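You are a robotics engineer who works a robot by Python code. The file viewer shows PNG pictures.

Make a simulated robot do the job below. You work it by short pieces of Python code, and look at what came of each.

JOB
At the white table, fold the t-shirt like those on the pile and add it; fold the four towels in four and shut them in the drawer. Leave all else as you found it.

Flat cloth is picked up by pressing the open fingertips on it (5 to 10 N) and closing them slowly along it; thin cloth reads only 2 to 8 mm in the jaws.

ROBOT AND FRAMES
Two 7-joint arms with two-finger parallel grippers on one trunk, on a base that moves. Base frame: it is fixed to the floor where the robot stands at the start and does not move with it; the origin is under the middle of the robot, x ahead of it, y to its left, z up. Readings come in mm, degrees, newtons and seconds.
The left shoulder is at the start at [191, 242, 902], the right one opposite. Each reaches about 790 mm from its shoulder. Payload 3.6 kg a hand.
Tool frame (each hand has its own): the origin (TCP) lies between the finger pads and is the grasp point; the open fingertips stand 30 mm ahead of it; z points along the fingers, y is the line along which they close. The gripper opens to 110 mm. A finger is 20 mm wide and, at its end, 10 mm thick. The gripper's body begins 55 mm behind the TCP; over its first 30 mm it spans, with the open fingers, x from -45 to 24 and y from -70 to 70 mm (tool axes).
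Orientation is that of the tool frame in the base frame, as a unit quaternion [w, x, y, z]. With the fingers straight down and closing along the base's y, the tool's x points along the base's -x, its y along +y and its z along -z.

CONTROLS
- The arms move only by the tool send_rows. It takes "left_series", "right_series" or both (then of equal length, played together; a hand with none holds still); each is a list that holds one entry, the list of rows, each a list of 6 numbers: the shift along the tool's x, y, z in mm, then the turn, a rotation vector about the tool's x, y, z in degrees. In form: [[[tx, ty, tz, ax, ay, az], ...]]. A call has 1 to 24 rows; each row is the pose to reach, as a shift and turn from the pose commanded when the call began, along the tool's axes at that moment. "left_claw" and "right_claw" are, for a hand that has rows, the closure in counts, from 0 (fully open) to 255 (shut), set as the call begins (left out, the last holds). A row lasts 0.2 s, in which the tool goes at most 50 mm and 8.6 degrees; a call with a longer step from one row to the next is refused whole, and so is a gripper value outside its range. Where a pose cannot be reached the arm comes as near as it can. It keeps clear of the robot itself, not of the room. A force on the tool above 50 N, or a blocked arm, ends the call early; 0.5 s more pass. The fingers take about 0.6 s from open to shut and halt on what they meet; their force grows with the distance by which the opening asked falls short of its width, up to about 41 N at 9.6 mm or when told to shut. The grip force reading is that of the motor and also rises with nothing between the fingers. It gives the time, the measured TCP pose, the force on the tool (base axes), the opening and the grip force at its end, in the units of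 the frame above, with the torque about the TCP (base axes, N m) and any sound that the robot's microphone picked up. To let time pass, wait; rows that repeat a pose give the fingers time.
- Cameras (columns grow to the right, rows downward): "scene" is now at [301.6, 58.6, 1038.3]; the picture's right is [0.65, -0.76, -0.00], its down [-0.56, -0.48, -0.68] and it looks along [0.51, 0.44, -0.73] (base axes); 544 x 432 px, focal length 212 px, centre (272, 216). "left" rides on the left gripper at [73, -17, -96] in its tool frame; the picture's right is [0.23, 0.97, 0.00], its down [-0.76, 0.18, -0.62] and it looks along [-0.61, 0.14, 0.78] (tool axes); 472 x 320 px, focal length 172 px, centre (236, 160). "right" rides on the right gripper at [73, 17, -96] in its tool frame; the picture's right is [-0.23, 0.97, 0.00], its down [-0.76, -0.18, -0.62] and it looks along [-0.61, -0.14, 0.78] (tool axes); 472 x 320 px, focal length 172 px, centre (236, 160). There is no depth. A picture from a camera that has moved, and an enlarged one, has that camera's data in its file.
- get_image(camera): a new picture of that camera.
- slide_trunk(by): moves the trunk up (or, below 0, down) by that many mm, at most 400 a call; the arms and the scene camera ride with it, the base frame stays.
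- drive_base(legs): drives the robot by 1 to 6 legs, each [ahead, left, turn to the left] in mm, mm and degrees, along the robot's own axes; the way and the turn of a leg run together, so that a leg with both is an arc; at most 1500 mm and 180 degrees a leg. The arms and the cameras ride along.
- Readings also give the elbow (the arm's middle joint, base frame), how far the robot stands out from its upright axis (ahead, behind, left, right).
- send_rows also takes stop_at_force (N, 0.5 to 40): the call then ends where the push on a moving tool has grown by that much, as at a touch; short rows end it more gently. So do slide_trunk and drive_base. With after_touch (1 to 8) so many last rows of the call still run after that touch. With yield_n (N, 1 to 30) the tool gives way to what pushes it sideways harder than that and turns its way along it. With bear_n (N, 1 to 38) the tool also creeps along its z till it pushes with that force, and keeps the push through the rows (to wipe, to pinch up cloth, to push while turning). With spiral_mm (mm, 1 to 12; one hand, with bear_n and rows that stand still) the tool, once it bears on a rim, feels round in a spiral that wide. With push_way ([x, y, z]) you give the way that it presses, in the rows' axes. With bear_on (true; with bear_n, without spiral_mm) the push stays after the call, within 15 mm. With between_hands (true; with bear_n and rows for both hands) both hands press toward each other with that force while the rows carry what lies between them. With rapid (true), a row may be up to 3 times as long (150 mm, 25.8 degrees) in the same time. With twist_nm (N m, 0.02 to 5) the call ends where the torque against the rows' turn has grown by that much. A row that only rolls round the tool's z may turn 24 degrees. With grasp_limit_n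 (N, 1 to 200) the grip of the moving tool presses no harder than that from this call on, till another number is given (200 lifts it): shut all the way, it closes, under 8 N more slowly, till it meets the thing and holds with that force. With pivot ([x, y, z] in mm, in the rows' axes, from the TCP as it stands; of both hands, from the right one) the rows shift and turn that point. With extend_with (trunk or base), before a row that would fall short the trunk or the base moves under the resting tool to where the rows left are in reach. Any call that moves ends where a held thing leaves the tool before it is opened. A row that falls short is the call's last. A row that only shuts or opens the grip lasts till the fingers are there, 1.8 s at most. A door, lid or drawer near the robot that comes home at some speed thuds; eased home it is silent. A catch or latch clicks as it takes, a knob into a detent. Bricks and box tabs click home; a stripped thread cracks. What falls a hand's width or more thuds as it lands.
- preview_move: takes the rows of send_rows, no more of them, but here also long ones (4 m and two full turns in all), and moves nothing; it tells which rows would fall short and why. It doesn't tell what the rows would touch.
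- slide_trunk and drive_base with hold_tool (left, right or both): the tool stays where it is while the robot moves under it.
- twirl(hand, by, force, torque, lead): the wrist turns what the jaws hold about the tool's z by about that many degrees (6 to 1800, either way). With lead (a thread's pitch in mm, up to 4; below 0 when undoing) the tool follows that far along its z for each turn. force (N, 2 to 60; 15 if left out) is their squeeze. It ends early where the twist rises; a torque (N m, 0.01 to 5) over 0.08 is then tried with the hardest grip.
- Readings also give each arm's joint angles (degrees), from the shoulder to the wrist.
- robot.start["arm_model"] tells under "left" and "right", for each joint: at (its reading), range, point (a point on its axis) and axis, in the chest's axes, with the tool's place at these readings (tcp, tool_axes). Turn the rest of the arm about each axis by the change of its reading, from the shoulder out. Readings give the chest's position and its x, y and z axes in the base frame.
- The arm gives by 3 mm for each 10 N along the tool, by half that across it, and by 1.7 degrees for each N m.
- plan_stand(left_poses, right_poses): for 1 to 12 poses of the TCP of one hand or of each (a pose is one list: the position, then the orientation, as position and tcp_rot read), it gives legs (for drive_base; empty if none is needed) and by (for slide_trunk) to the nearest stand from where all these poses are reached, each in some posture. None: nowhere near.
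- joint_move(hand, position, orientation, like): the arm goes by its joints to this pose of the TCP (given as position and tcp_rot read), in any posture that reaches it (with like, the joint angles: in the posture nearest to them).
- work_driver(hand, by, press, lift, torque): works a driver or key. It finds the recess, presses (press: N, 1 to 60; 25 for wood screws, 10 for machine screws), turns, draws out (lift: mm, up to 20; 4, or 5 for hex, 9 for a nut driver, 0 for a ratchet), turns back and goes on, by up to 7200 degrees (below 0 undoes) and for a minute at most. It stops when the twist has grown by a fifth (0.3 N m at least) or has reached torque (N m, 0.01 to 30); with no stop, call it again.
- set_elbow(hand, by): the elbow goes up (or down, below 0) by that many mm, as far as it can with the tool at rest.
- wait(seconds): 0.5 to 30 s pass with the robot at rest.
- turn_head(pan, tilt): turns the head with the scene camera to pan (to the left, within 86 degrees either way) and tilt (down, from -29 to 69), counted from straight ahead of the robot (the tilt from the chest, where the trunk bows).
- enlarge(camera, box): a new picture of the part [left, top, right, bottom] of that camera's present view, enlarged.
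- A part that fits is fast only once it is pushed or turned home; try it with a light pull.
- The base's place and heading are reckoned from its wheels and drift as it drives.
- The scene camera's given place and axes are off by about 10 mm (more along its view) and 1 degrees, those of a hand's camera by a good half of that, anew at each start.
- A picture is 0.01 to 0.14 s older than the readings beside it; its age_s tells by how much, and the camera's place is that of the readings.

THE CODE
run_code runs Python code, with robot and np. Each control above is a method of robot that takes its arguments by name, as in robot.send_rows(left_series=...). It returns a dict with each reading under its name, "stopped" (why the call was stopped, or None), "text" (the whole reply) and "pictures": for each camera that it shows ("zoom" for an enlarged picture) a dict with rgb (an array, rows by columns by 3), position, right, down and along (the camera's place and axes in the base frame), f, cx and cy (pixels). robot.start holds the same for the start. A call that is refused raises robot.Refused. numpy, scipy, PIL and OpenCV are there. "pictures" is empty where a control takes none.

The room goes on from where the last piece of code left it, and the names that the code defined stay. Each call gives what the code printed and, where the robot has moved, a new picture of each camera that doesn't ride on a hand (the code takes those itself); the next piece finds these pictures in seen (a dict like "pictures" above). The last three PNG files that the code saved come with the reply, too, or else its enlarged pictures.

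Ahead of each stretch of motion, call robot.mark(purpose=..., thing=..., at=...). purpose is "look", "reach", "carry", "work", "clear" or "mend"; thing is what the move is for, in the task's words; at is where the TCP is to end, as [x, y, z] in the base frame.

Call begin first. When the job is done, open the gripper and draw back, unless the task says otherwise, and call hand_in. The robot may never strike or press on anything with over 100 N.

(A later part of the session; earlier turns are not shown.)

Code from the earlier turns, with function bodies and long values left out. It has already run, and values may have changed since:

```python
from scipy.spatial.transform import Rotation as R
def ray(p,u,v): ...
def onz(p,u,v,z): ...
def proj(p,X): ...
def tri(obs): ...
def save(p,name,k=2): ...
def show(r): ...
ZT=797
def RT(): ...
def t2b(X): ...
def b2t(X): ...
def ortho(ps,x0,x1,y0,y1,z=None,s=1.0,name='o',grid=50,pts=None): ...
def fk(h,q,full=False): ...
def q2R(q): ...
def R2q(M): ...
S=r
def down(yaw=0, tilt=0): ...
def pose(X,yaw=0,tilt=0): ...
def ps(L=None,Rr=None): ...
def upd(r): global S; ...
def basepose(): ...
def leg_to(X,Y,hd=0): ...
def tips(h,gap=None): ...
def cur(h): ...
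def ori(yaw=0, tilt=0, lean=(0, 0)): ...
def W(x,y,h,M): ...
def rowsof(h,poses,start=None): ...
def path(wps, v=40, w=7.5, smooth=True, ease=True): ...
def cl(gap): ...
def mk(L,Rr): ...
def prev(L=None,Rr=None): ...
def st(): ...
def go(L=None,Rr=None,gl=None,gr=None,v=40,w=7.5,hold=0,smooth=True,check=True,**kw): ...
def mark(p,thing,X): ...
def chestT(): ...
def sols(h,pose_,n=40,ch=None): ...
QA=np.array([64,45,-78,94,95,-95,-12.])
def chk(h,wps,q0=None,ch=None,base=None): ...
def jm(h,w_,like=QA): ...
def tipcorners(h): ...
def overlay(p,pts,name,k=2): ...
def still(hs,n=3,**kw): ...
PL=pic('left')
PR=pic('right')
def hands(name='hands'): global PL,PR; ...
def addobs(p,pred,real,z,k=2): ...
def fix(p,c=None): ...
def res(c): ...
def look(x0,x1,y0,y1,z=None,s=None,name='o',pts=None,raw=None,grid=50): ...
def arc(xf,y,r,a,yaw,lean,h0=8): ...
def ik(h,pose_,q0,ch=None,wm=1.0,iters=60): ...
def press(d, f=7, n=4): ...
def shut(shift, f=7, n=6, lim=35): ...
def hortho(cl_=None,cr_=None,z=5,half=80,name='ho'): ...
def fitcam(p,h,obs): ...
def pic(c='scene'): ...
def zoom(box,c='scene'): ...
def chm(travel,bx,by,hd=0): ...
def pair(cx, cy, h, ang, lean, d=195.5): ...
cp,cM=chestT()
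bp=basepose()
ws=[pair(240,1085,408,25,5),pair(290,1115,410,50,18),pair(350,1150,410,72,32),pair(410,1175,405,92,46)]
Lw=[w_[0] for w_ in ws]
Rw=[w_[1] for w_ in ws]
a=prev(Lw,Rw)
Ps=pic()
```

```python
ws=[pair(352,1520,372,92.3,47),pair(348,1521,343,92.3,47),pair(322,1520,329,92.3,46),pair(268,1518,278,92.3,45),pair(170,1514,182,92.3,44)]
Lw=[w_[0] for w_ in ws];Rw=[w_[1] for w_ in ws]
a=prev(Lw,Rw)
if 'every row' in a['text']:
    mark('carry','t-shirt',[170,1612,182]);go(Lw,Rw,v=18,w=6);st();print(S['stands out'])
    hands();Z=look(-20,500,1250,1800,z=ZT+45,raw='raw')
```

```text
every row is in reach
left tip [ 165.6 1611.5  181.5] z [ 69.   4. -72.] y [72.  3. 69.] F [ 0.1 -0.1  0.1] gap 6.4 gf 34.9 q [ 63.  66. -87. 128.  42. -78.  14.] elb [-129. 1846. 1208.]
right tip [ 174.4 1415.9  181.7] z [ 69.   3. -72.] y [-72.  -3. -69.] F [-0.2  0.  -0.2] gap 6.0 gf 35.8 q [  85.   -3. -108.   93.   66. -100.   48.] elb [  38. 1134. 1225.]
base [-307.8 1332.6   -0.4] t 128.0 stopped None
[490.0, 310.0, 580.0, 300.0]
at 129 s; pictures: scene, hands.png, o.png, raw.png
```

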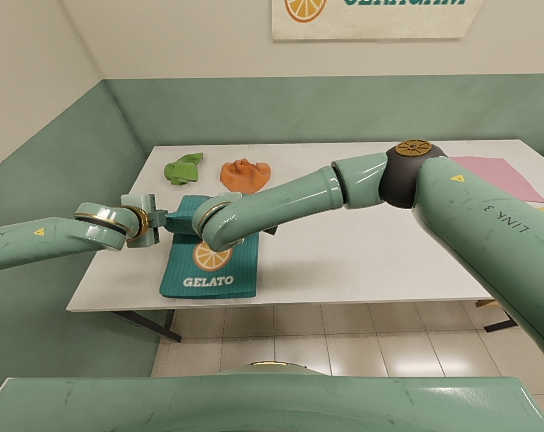

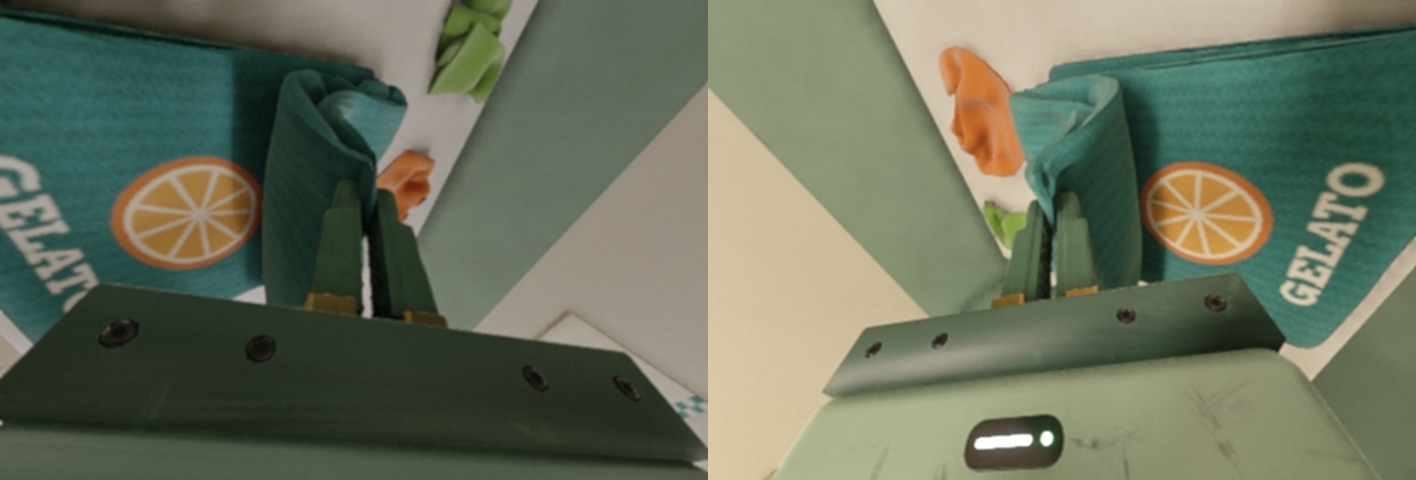

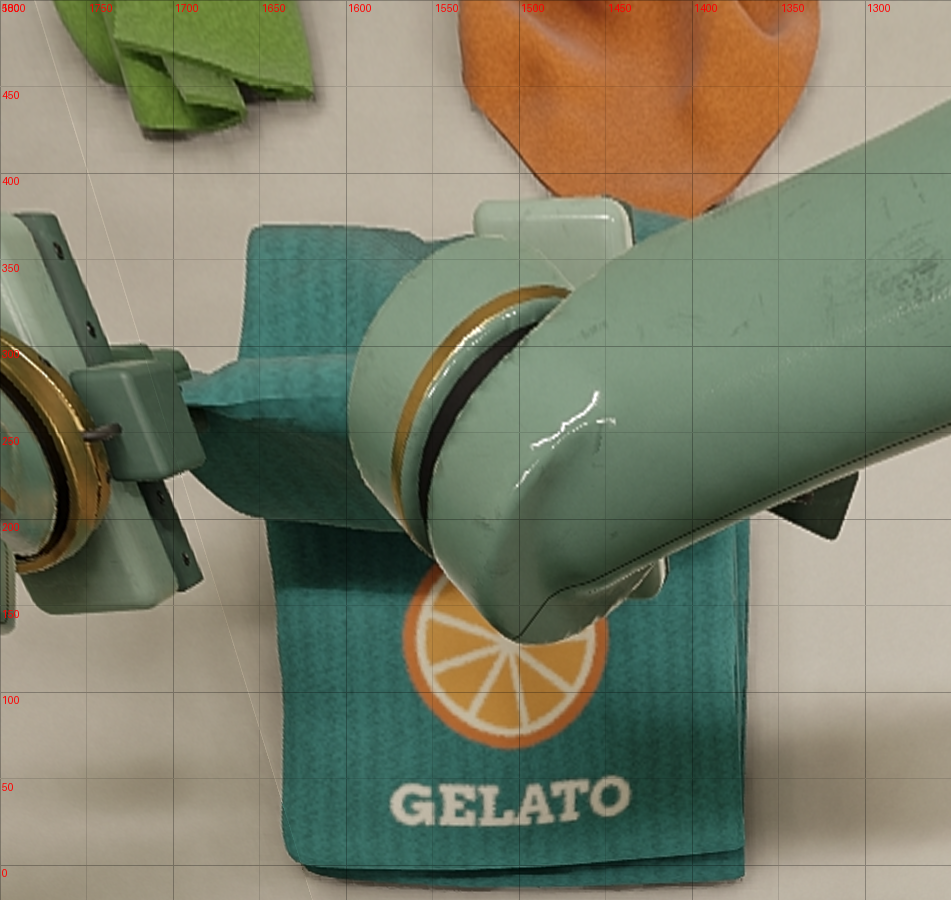

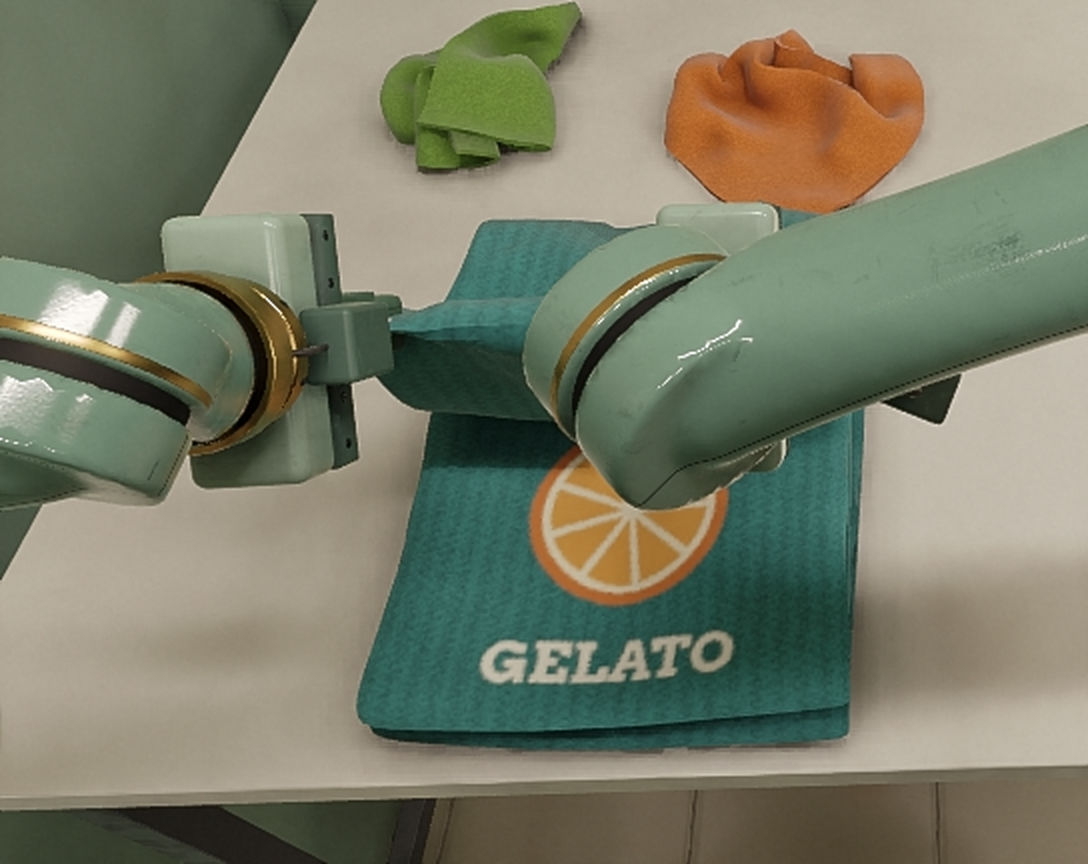

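```python
save(zoom([160,25,300,120],'left'),'zl');save(zoom([180,25,320,120],'right'),'zr')
```

```text
at 129 s; pictures: zl.png, zr.png
```

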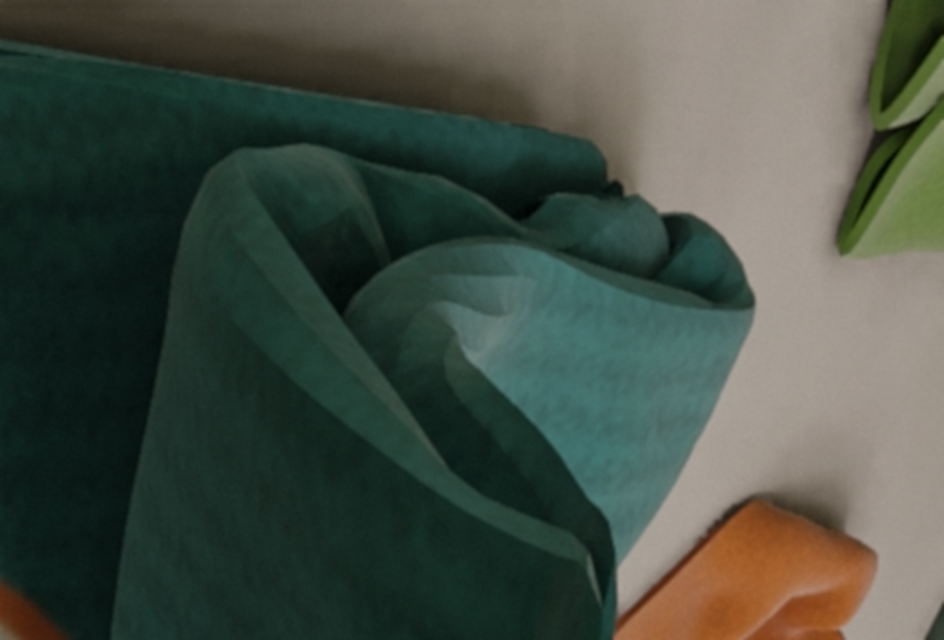

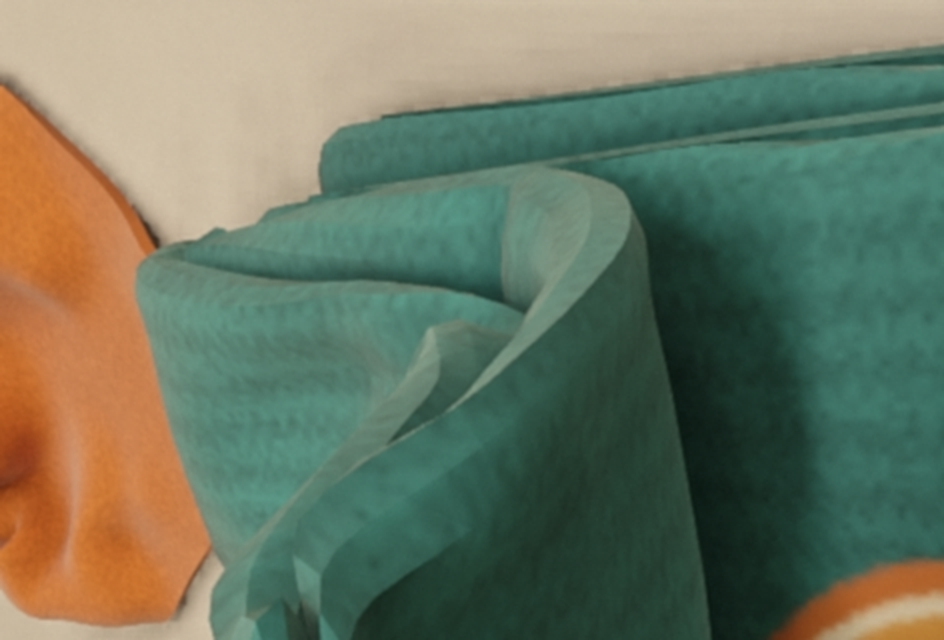

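```python
ws=[pair(115,1512,135,92.3,44),pair(65,1510,92,92.3,46),pair(36,1509,64,92.3,48)]
Lw=[w_[0] for w_ in ws];Rw=[w_[1] for w_ in ws]
a=prev(Lw,Rw)
if 'every row' in a['text']:
    mark('carry','t-shirt',[32,1607,64]);go(Lw,Rw,v=16,w=6);st();print(S['stands out'])
    hands();Z=look(-60,480,1250,1800,z=ZT+50,raw='raw')
```

```text
every row is in reach
left tip [  32.4 1606.5   64.3] z [ 74.   3. -67.] y [67.  2. 74.] F [ 0.4 -0.3  0.1] gap 6.4 gf 35.2 q [ 36.  66. -97. 130.  -1. -82.  38.] elb [-184. 1846. 1153.]
right tip [  39.8 1412.    63.8] z [ 74.   3. -67.] y [-67.  -2. -74.] F [0.2 0.3 0.5] gap 6.0 gf 35.9 q [  63.   -9. -121.   97.   53. -119.   73.] elb [ -11. 1160. 1115.]
base [-307.8 1332.6   -0.5] t 131.7 stopped None
[380.0, 310.0, 580.0, 300.0]
at 132 s; pictures: scene, hands.png, o.png, raw.png
```

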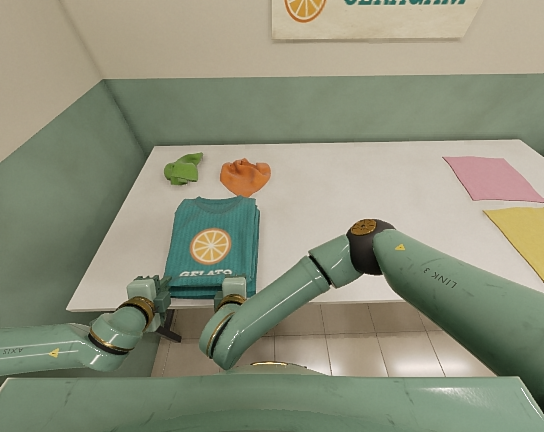

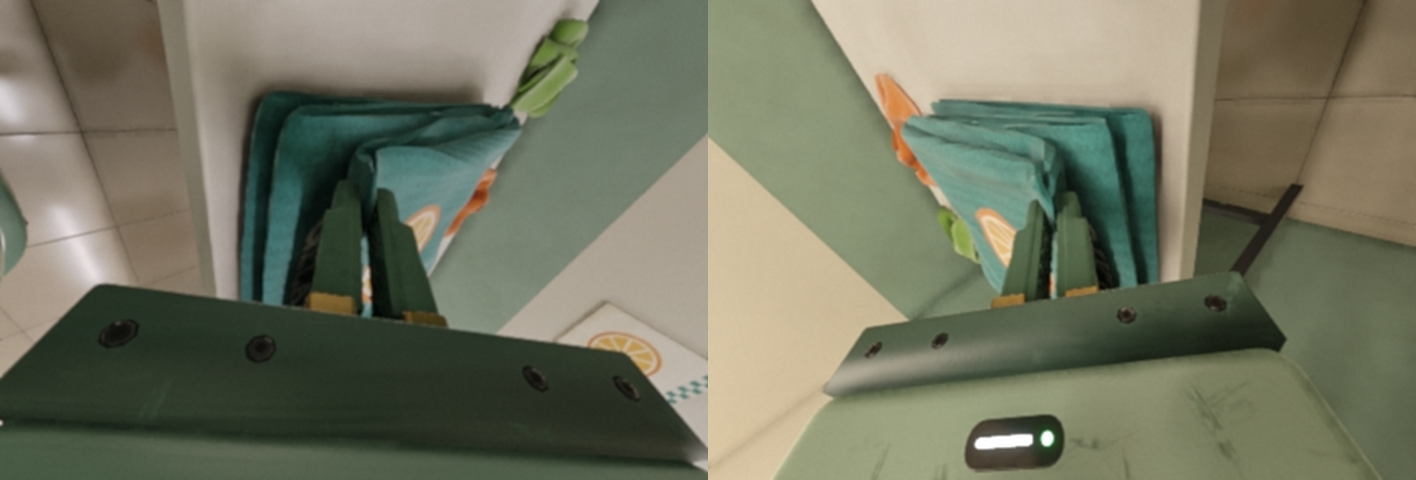

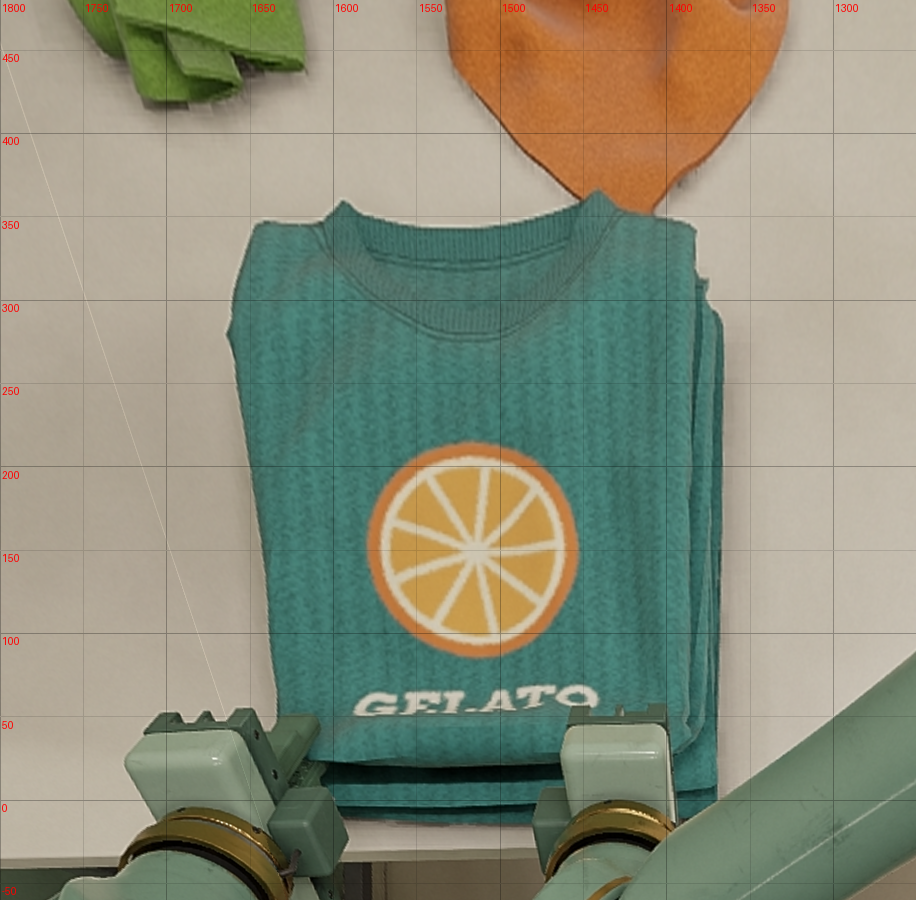

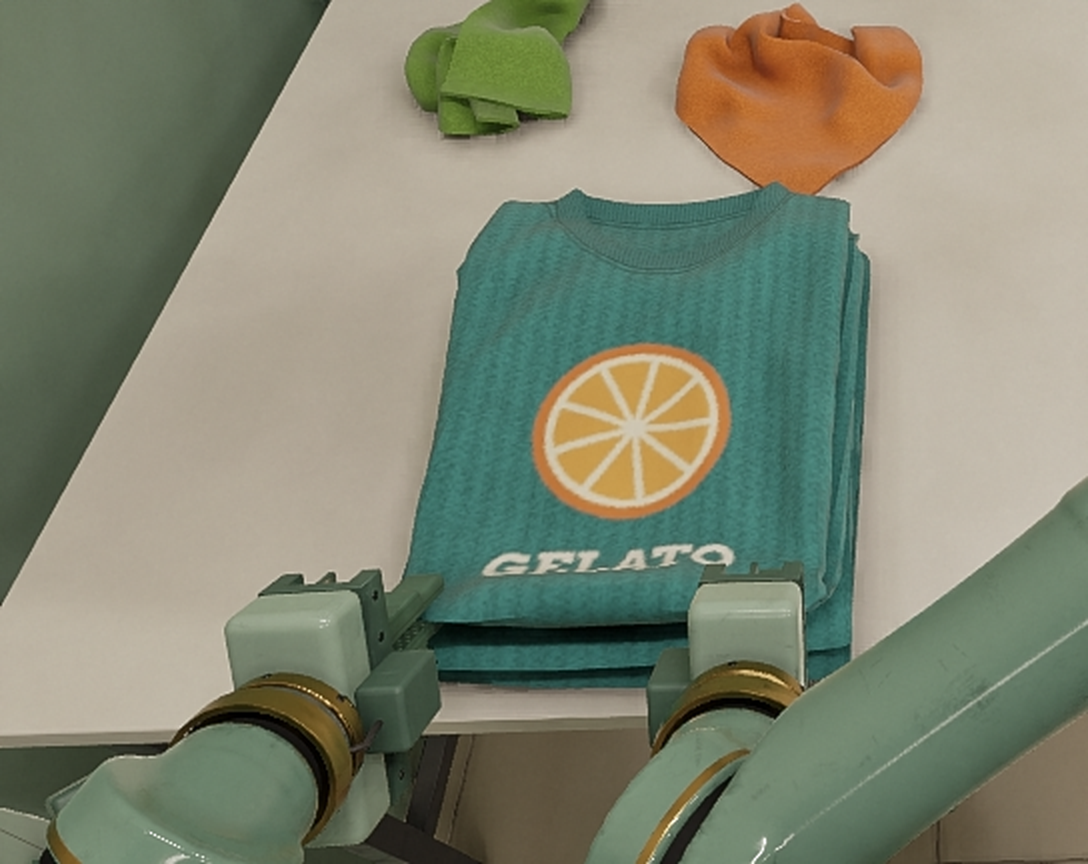

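```python
l,r_=pair(28,1509,56,92.3,50)
mark('carry','t-shirt',[24,1607,56]);go(l,r_,v=10)
ws=[pair(27,1509,58,92.3,50),pair(-8,1505,82,92.3,44),pair(-10,1480,140,92.3,25)]
Lw=[w_[0] for w_ in ws];Rw=[w_[1] for w_ in ws]
a=prev(Lw,Rw)
if 'every row' in a['text']:
    mark('clear','t-shirt',[-14,1578,140]);go(Lw,Rw,v=14,gl=26,gr=26);st();print(S['stands out'])
    hands();Z=look(-60,480,1250,1800,z=ZT+50,raw='raw')
```

```text
left hand would fall short: row 3 (row 3: joint 4 at its end (1 is at the shoulder); short by 45.0 mm and 12.0 degrees; the last pose is in reach with the trunk moved by 50.0 mm; with extend_with the robot looks for a place from which the rows are in reach)
right hand would fall short: row 2, 3 (row 2: the arm would meet the robot's body; short by 38.0 mm and 5.0 degrees; the last pose is in reach with the trunk moved by 50.0 mm; with extend_with the robot looks for a place from which the rows are in reach)
at 134 s; pictures: scene
```

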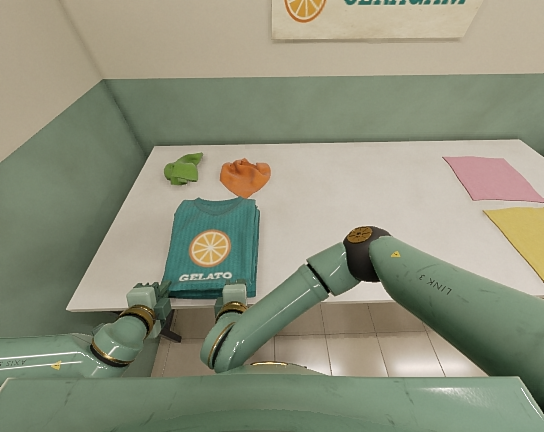

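```python
ws=[pair(26,1509,58,92.3,49),pair(0,1508,72,92.3,38),pair(-12,1506,100,92.3,24),pair(30,1490,160,92.3,10)]
Lw=[w_[0] for w_ in ws];Rw=[w_[1] for w_ in ws]
a=prev(Lw,Rw)
if 'every row' in a['text']:
    mark('clear','t-shirt',[26,1588,160]);go(Lw,Rw,v=14,w=5,gl=26,gr=26);st();print(S['stands out'])
    hands();Z=look(-60,480,1250,1800,z=ZT+50,raw='raw')
```

```text
right hand would fall short: row 2, 3, 4 (row 2: the arm would meet the robot's body; short by 24.0 mm and 10.0 degrees; another posture of the arm reaches the last pose; with extend_with the robot looks for a place from which the rows are in reach)
at 136 s; pictures: scene
```

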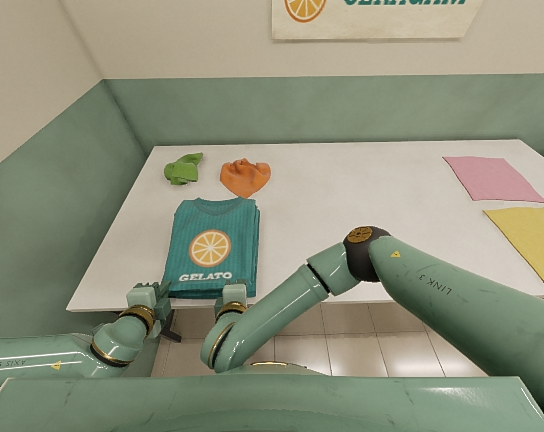

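```python
l,r_=pair(28,1509,59,92.3,50)
mark('clear','t-shirt',[-40,1607,59]);go(l,r_,gl=26,gr=26,hold=2)
r=upd(robot.drive_base(legs=[[-60,0,0]]));st()
Lw=[W(0,1610,125,ori(-70,0,(32,0))),W(120,1620,200,ori(-20,12))]
Rw=[W(10,1370,125,ori(75,0,(30,0))),W(80,1150,170,ori(30,10))]
a=prev(Lw,Rw);chk('left',Lw);chk('right',Rw)
hands();Z=look(-60,480,1250,1800,z=ZT+50,raw='raw')
```

```text
left tip [ -35.6 1607.6   58.7] z [ 76.   3. -64.] y [64.  3. 77.] F [-0.4 -0.2  0. ] gap 25.5 gf 0.0 q [ 33.  65. -98. 129.  -6. -83.  41.] elb [-249. 1845. 1146.]
right tip [ -28.  1411.6   58.2] z [ 76.   3. -65.] y [-65.  -2. -76.] F [-0.8 -0.3  0.5] gap 26.0 gf 0.0 q [  61.   -9. -122.   96.   52. -122.   75.] elb [ -79. 1164. 1106.]
base [-370.7 1330.5   -0.2] t 138.6 stopped None
every row is in reach
left [   0. 1610.  125.] e 0 m 7 [ 32.  70. -66. 137.  43. -82.  28.] elb [-250. 1858. 1175.]
left [ 120. 1620.  200.] e 0 m 39 [ 69.  57. -71. 105. 101. -97.  55.] elb [-145. 1821. 1212.]
right [  10. 1370.  125.] e 0 m 29 [  65.    6.  -98.  109.   71. -119.   68.] elb [ -53. 1085. 1129.]
right [  80. 1150.  170.] e 0 m 33 [ 71.  46. -80. 111.  97. -97.  64.] elb [-106.  885. 1195.]
at 139 s; pictures: scene, hands.png, o.png, raw.png
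```

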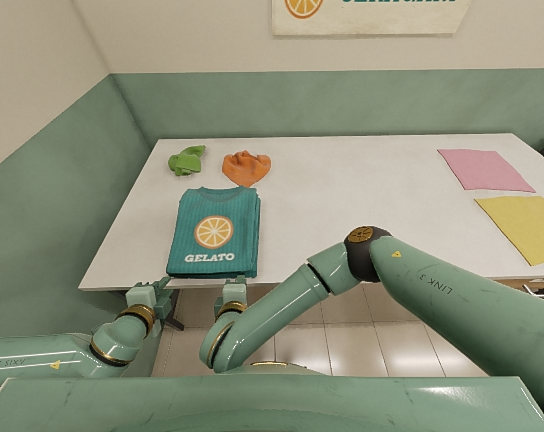

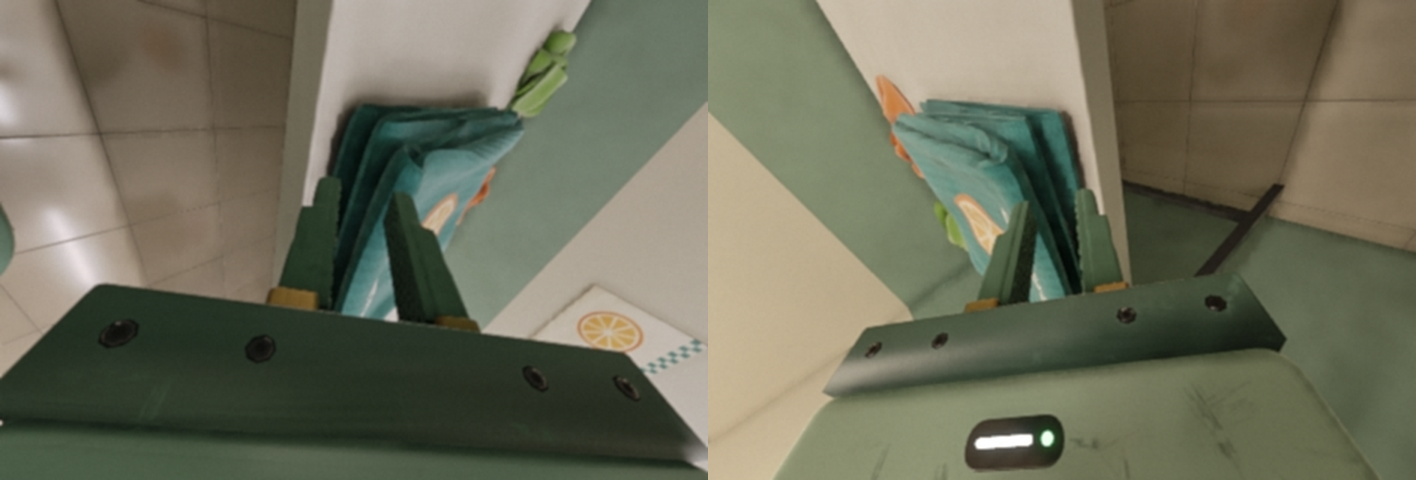

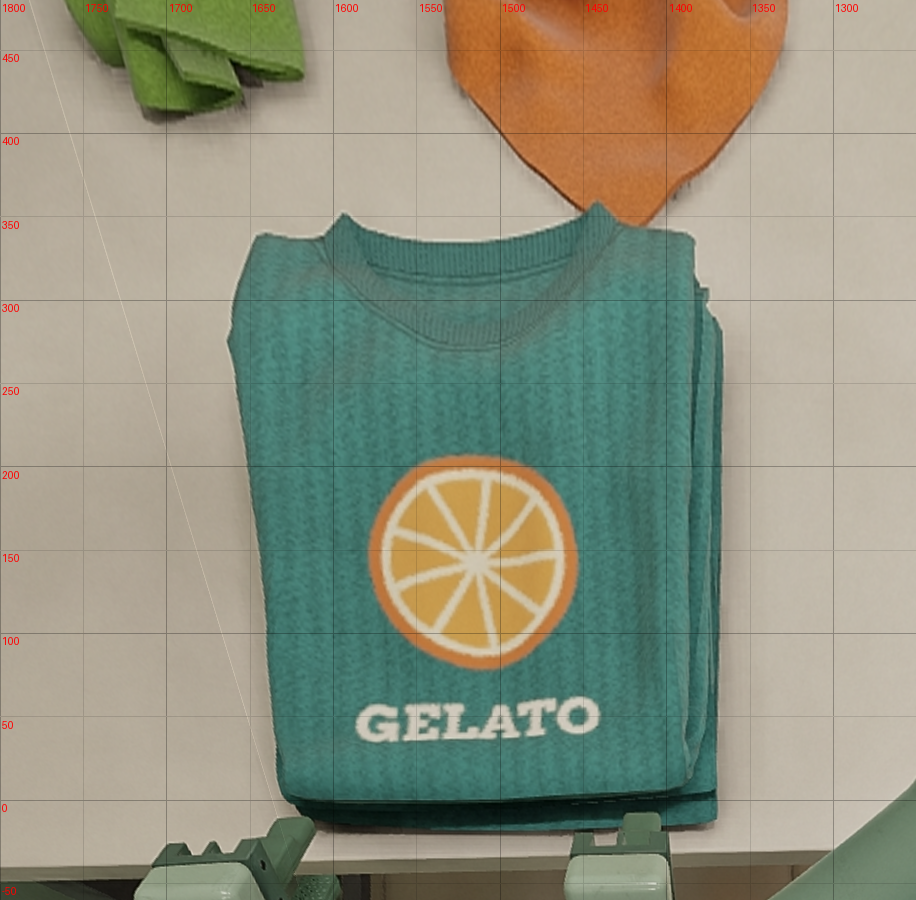

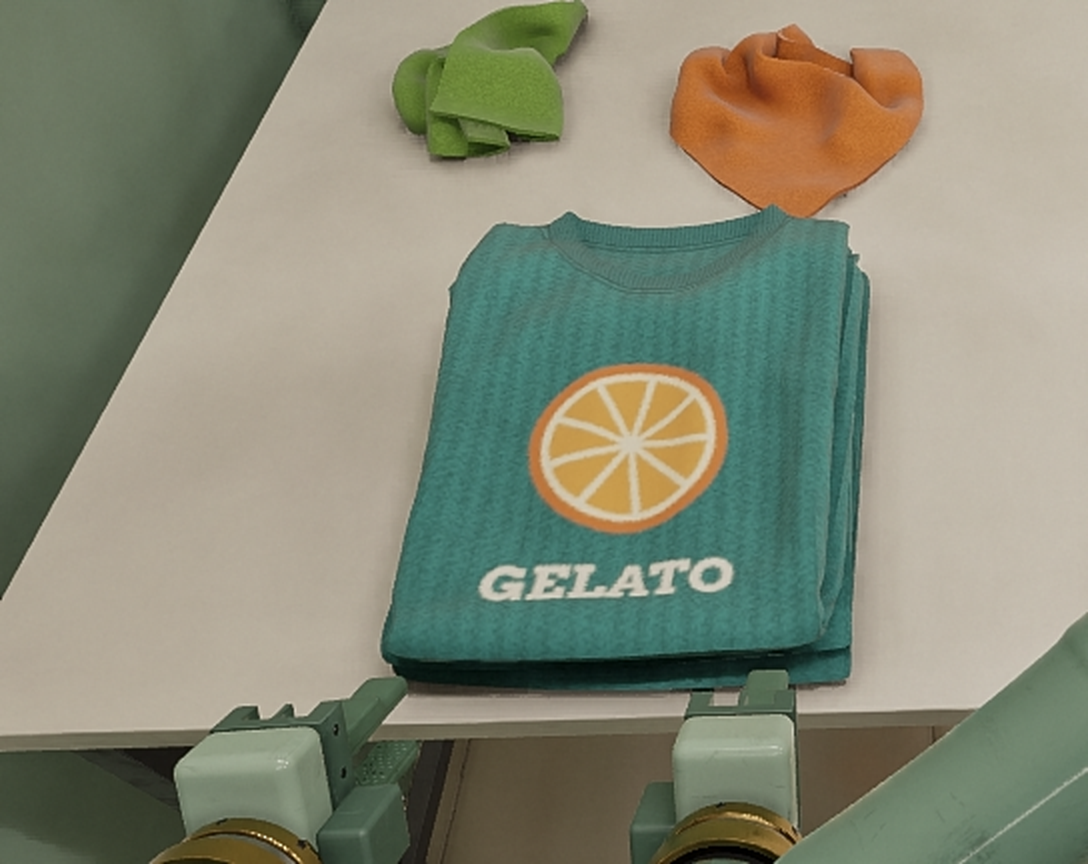

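```python
Lw=[W(-10,1610,125,ori(-72,0,(34,0))),W(110,1612,180,ori(-35,12,(10,0))),W(270,1620,170,ori(0,30))]
Rw=[W(0,1370,125,ori(75,0,(30,0))),W(50,1220,150,ori(45,8,(10,0))),W(90,1060,150,ori(15,10))]
a=prev(Lw,Rw)
if 'every row' in a['text']:
    mark('reach','green towel',[400,1620,170]);go(Lw,Rw,gl=34,gr=34)
    r=upd(robot.drive_base(legs=[leg_to(-245,1330)]))
    r=upd(robot.slide_trunk(by=-190,hold_tool='both'));st();print(S['stands out'])
    hands();Z=look(330,780,1250,1900,z=ZT+10,raw='raw')
```

```text
every row is in reach
left tip [ 393.  1619.4  171.9] z [ 50.  -1. -87.] y [  1. 100.  -0.] F [-0.  -0.4 -0.4] gap 34.5 gf 0.1 q [  93.   51.  -64.  100.   99. -106.   77.] elb [  75. 1800. 1068.]
right tip [ 213.6 1059.5  151.3] z [ 17.   4. -98.] y [-26.  97.  -0.] F [-0.6 -0.3  0.4] gap 34.0 gf 0.0 q [ 102.   65.  -73.  126.  130. -118.   85.] elb [  15.  819. 1098.]
base [-248.8 1327.8   -0.4] t 147.6 stopped None
[650.0, 300.0, 540.0, 580.0]
at 148 s; pictures: scene, hands.png, o.png, raw.png
```

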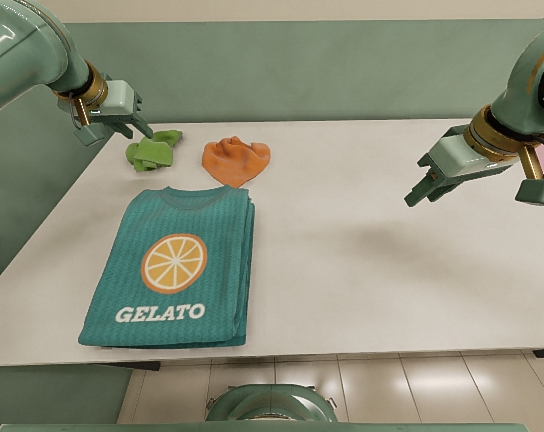

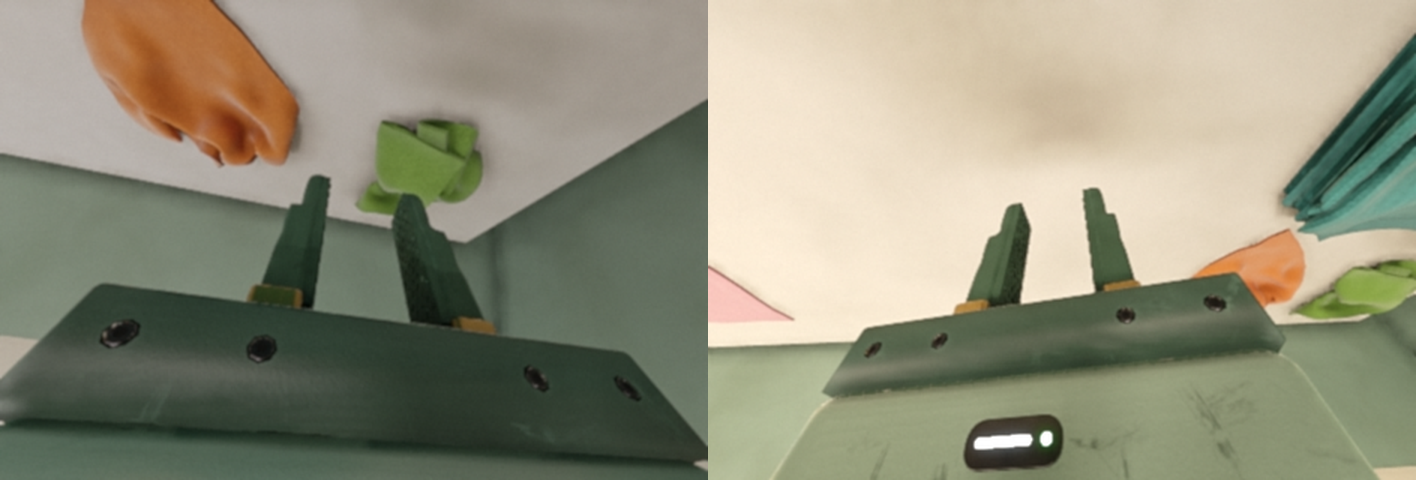

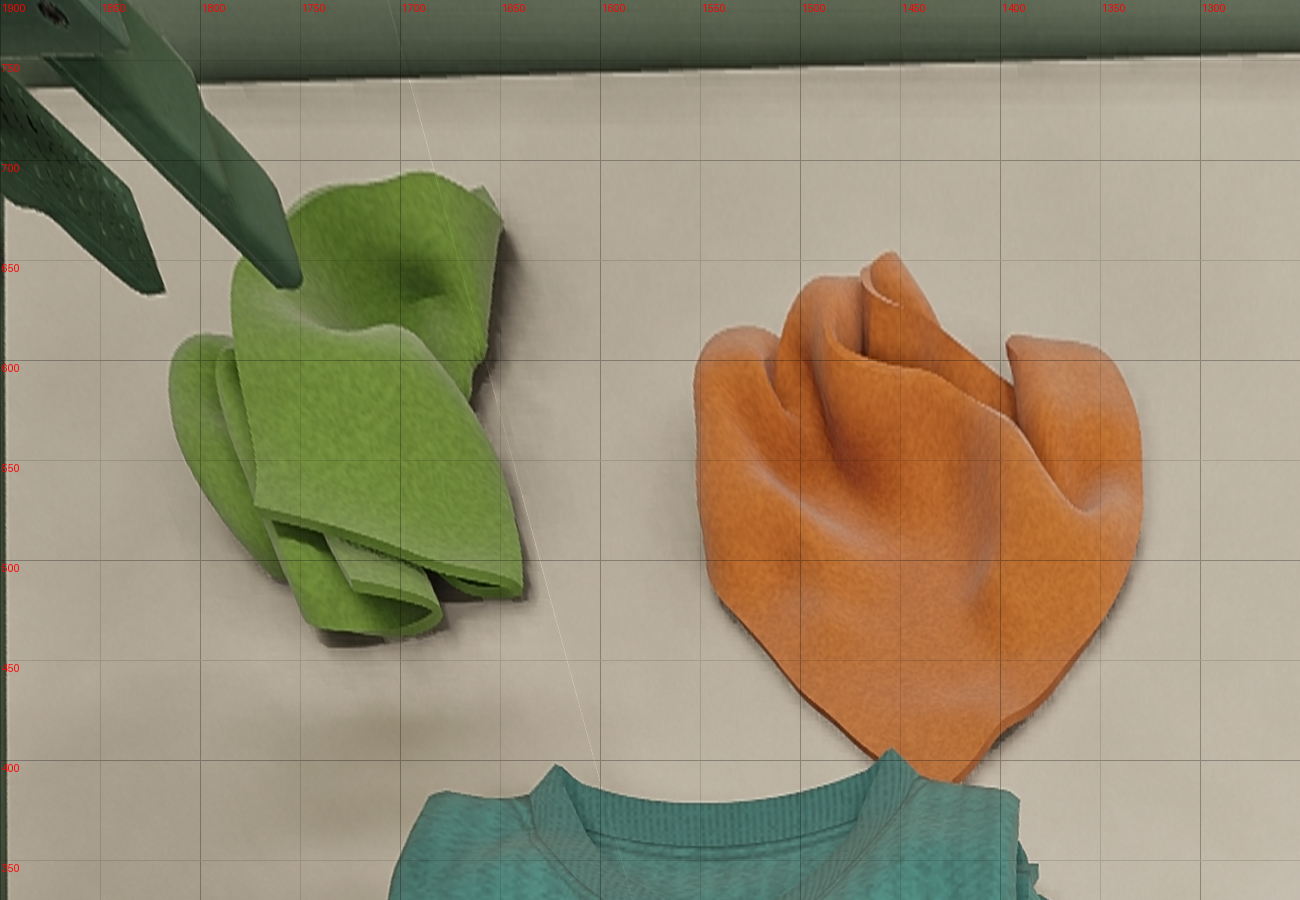

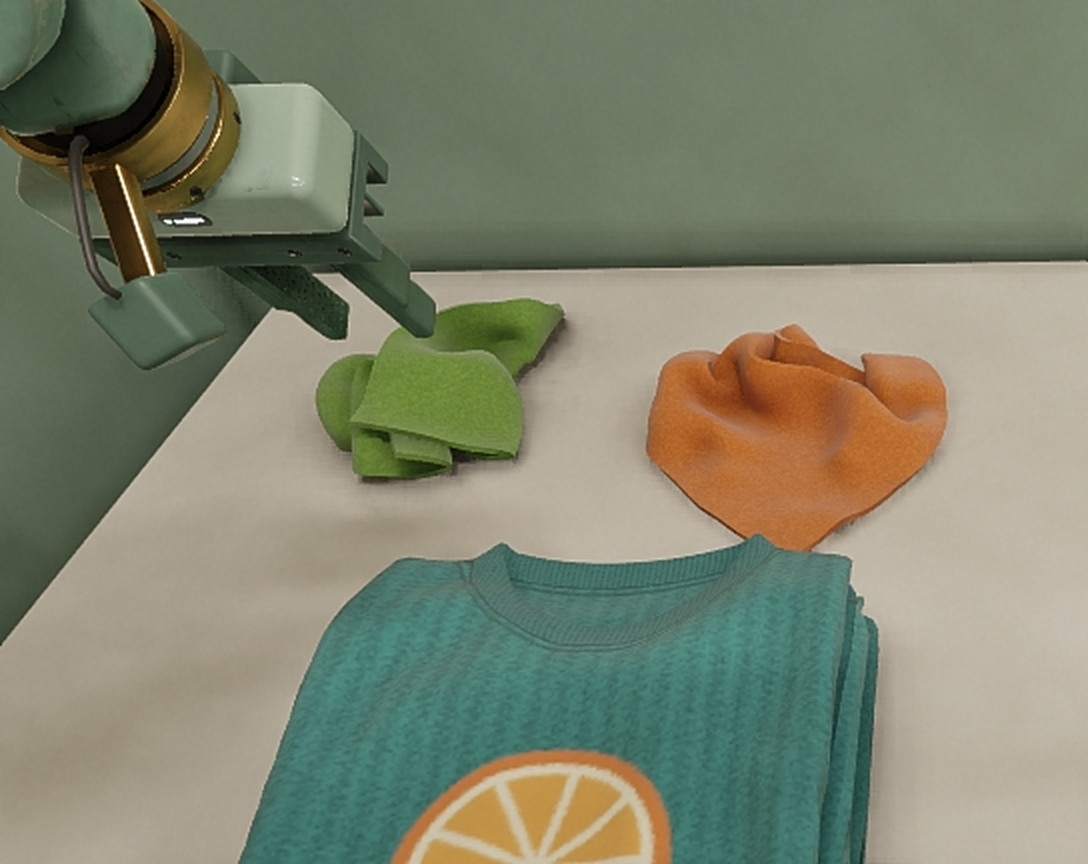

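```python
Zg=zoom([110,115,200,187]);save(Zg,'zg')
Zgl=zoom([215,55,345,155],'left');save(Zgl,'zgl')
Zol=zoom([40,0,220,122],'left');save(Zol,'zol')
```

```text
at 148 s; pictures: zg.png, zgl.png, zol.png
```

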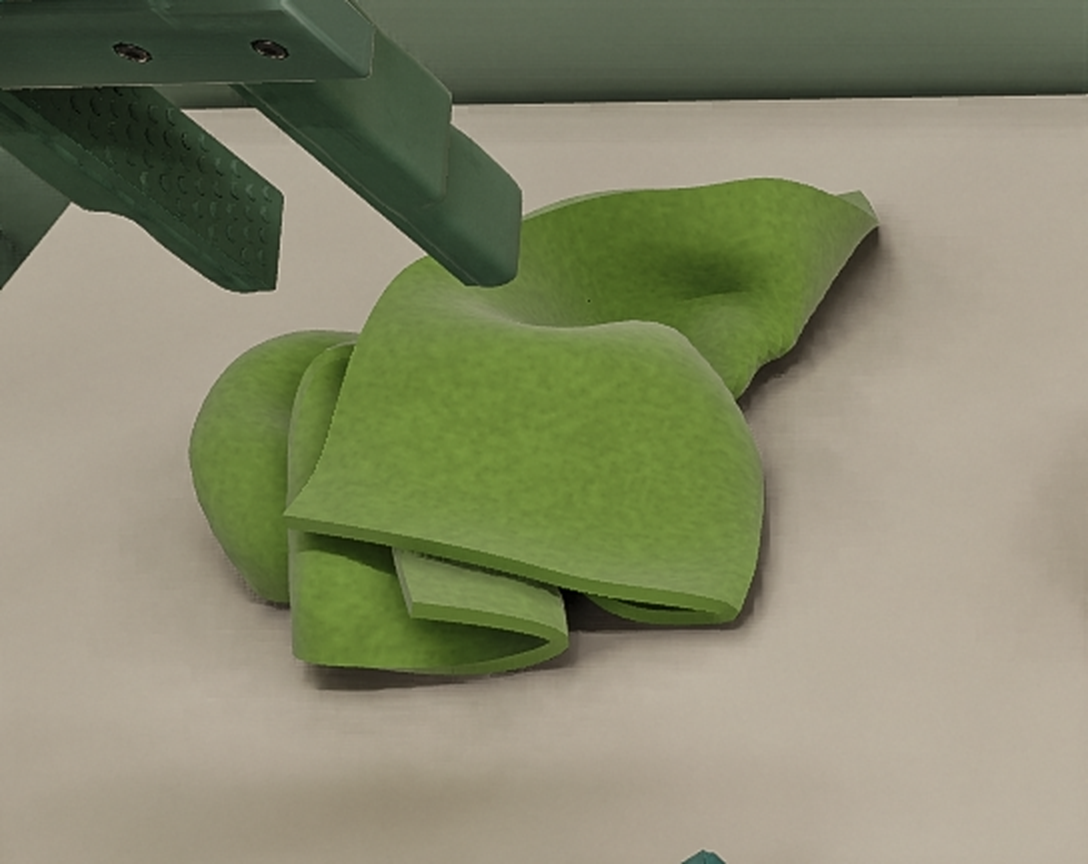

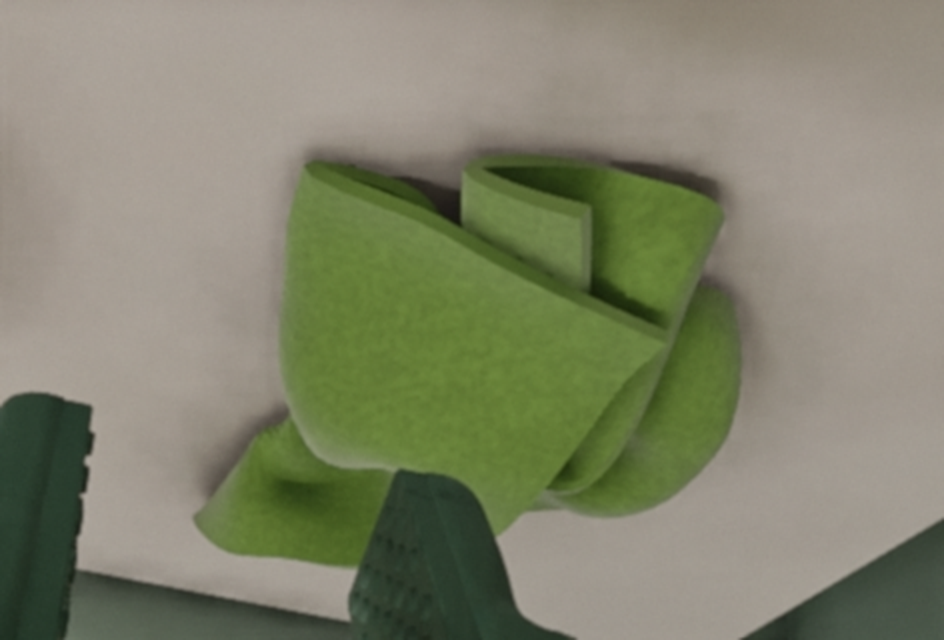

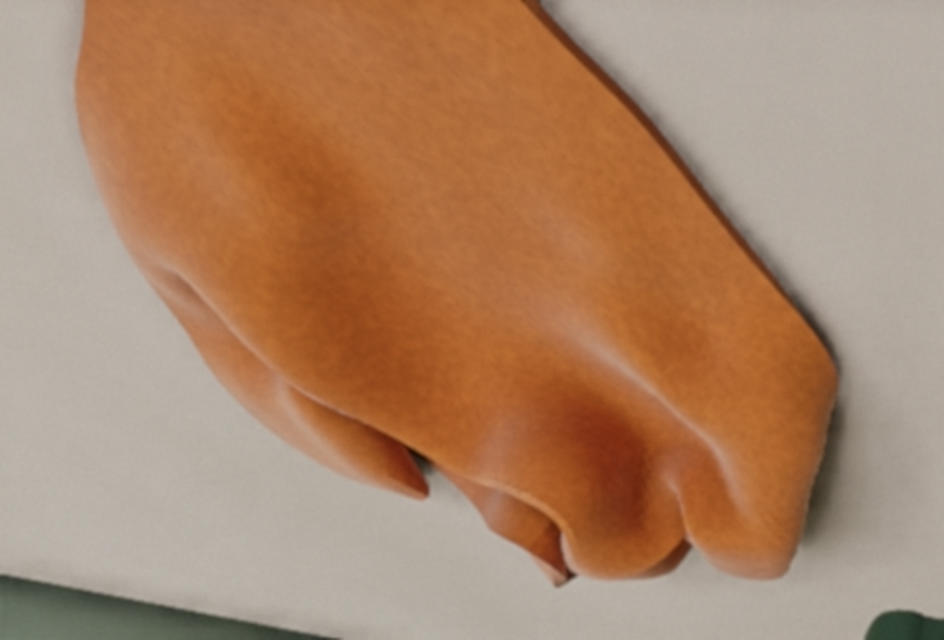

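```python
def T2(a,b,c=None,k=2):
    o=[(x[0],x[1]/k,x[2]/k) for x in(a,b,c) if x is not None];X=tri(o)
    e=[np.linalg.norm(np.cross(X-p['position'],ray(p,u,v))) for p,u,v in o]
    return b2t(X)-[0,0,ZT],np.array(e)
for n,a,b in[('A',(284,514),(666,342)),('B',(412,603),(583,213)),('fold',(738,610),(307,166)),('lowL',(295,655),(722,210)),('farR',(878,225),(195,518)),('hump',(660,322),(325,462))]:
    print(n,*T2((Zg,*a),(Zgl,*b)))
```

```text
A [ 495.8 1748.5   33.4] [0.3 0.3]
B [ 467.5 1708.7   27.5] [0.6 0.6]
fold [ 498.9 1646.6   -0.3] [0.5 0.5]
lowL [ 477.1 1754.     3.3] [0.5 0.5]
farR [ 677.7 1652.1    6.6] [2.2 2.2]
hump [ 587.7 1682.1   29.5] [0.5 0.5]
at 148 s; pictures: none, as the robot has not moved
```

```python
Mg=ori(-90,0,(62,0));zg=Mg[:,2]
G=np.array([521,1733,29.])
pre=G-zg*55
Lw=[W(440,1690,130,ori(-50,15,(30,0))),W(*pre,Mg)]
a=prev(Lw,None);chk('left',Lw+[W(*G,Mg)])
if 'every row' in a['text']:
    mark('reach','green towel',G);go(Lw,None,v=30);st();print(S['stands out'])
    Zgl=zoom([150,60,350,196],'left');save(Zgl,'zgl');Zg=zoom([100,120,190,192]);save(Zg,'zg')
```

```text
every row is in reach
left [ 440. 1690.  130.] e 0 m 56 [ 76.  57. -49.  88.  91. -76.  -7.] elb [  35. 1822. 1023.]
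left [ 472. 1733.   55.] e 0 m 55 [ 57.  57. -49.  89.  40. -41. -36.] elb [   3. 1822.  971.]
left [ 521. 1733.   29.] e 0 m 70 [ 62.  47. -49.  72.  42. -34. -49.] elb [  43. 1785.  954.]
left tip [ 473.2 1732.9   54.2] z [ 88.   0. -47.] y [47. -0. 88.] F [ 0.1 -0.1  0.2] gap 34.5 gf 0.0 q [ 60.  58. -54.  89.  38. -40. -32.] elb [   5. 1827.  980.]
right tip [ 214.2 1059.9  150.9] z [ 17.   4. -98.] y [-26.  97.  -0.] F [-0.2 -0.1  0.4] gap 34.0 gf 0.1 q [ 102.   65.  -73.  126.  130. -118.   84.] elb [  15.  819. 1097.]
base [-248.8 1327.8   -0.4] t 151.0 stopped None
[730.0, 300.0, 570.0, 580.0]
at 151 s; pictures: scene, zgl.png, zg.png
```

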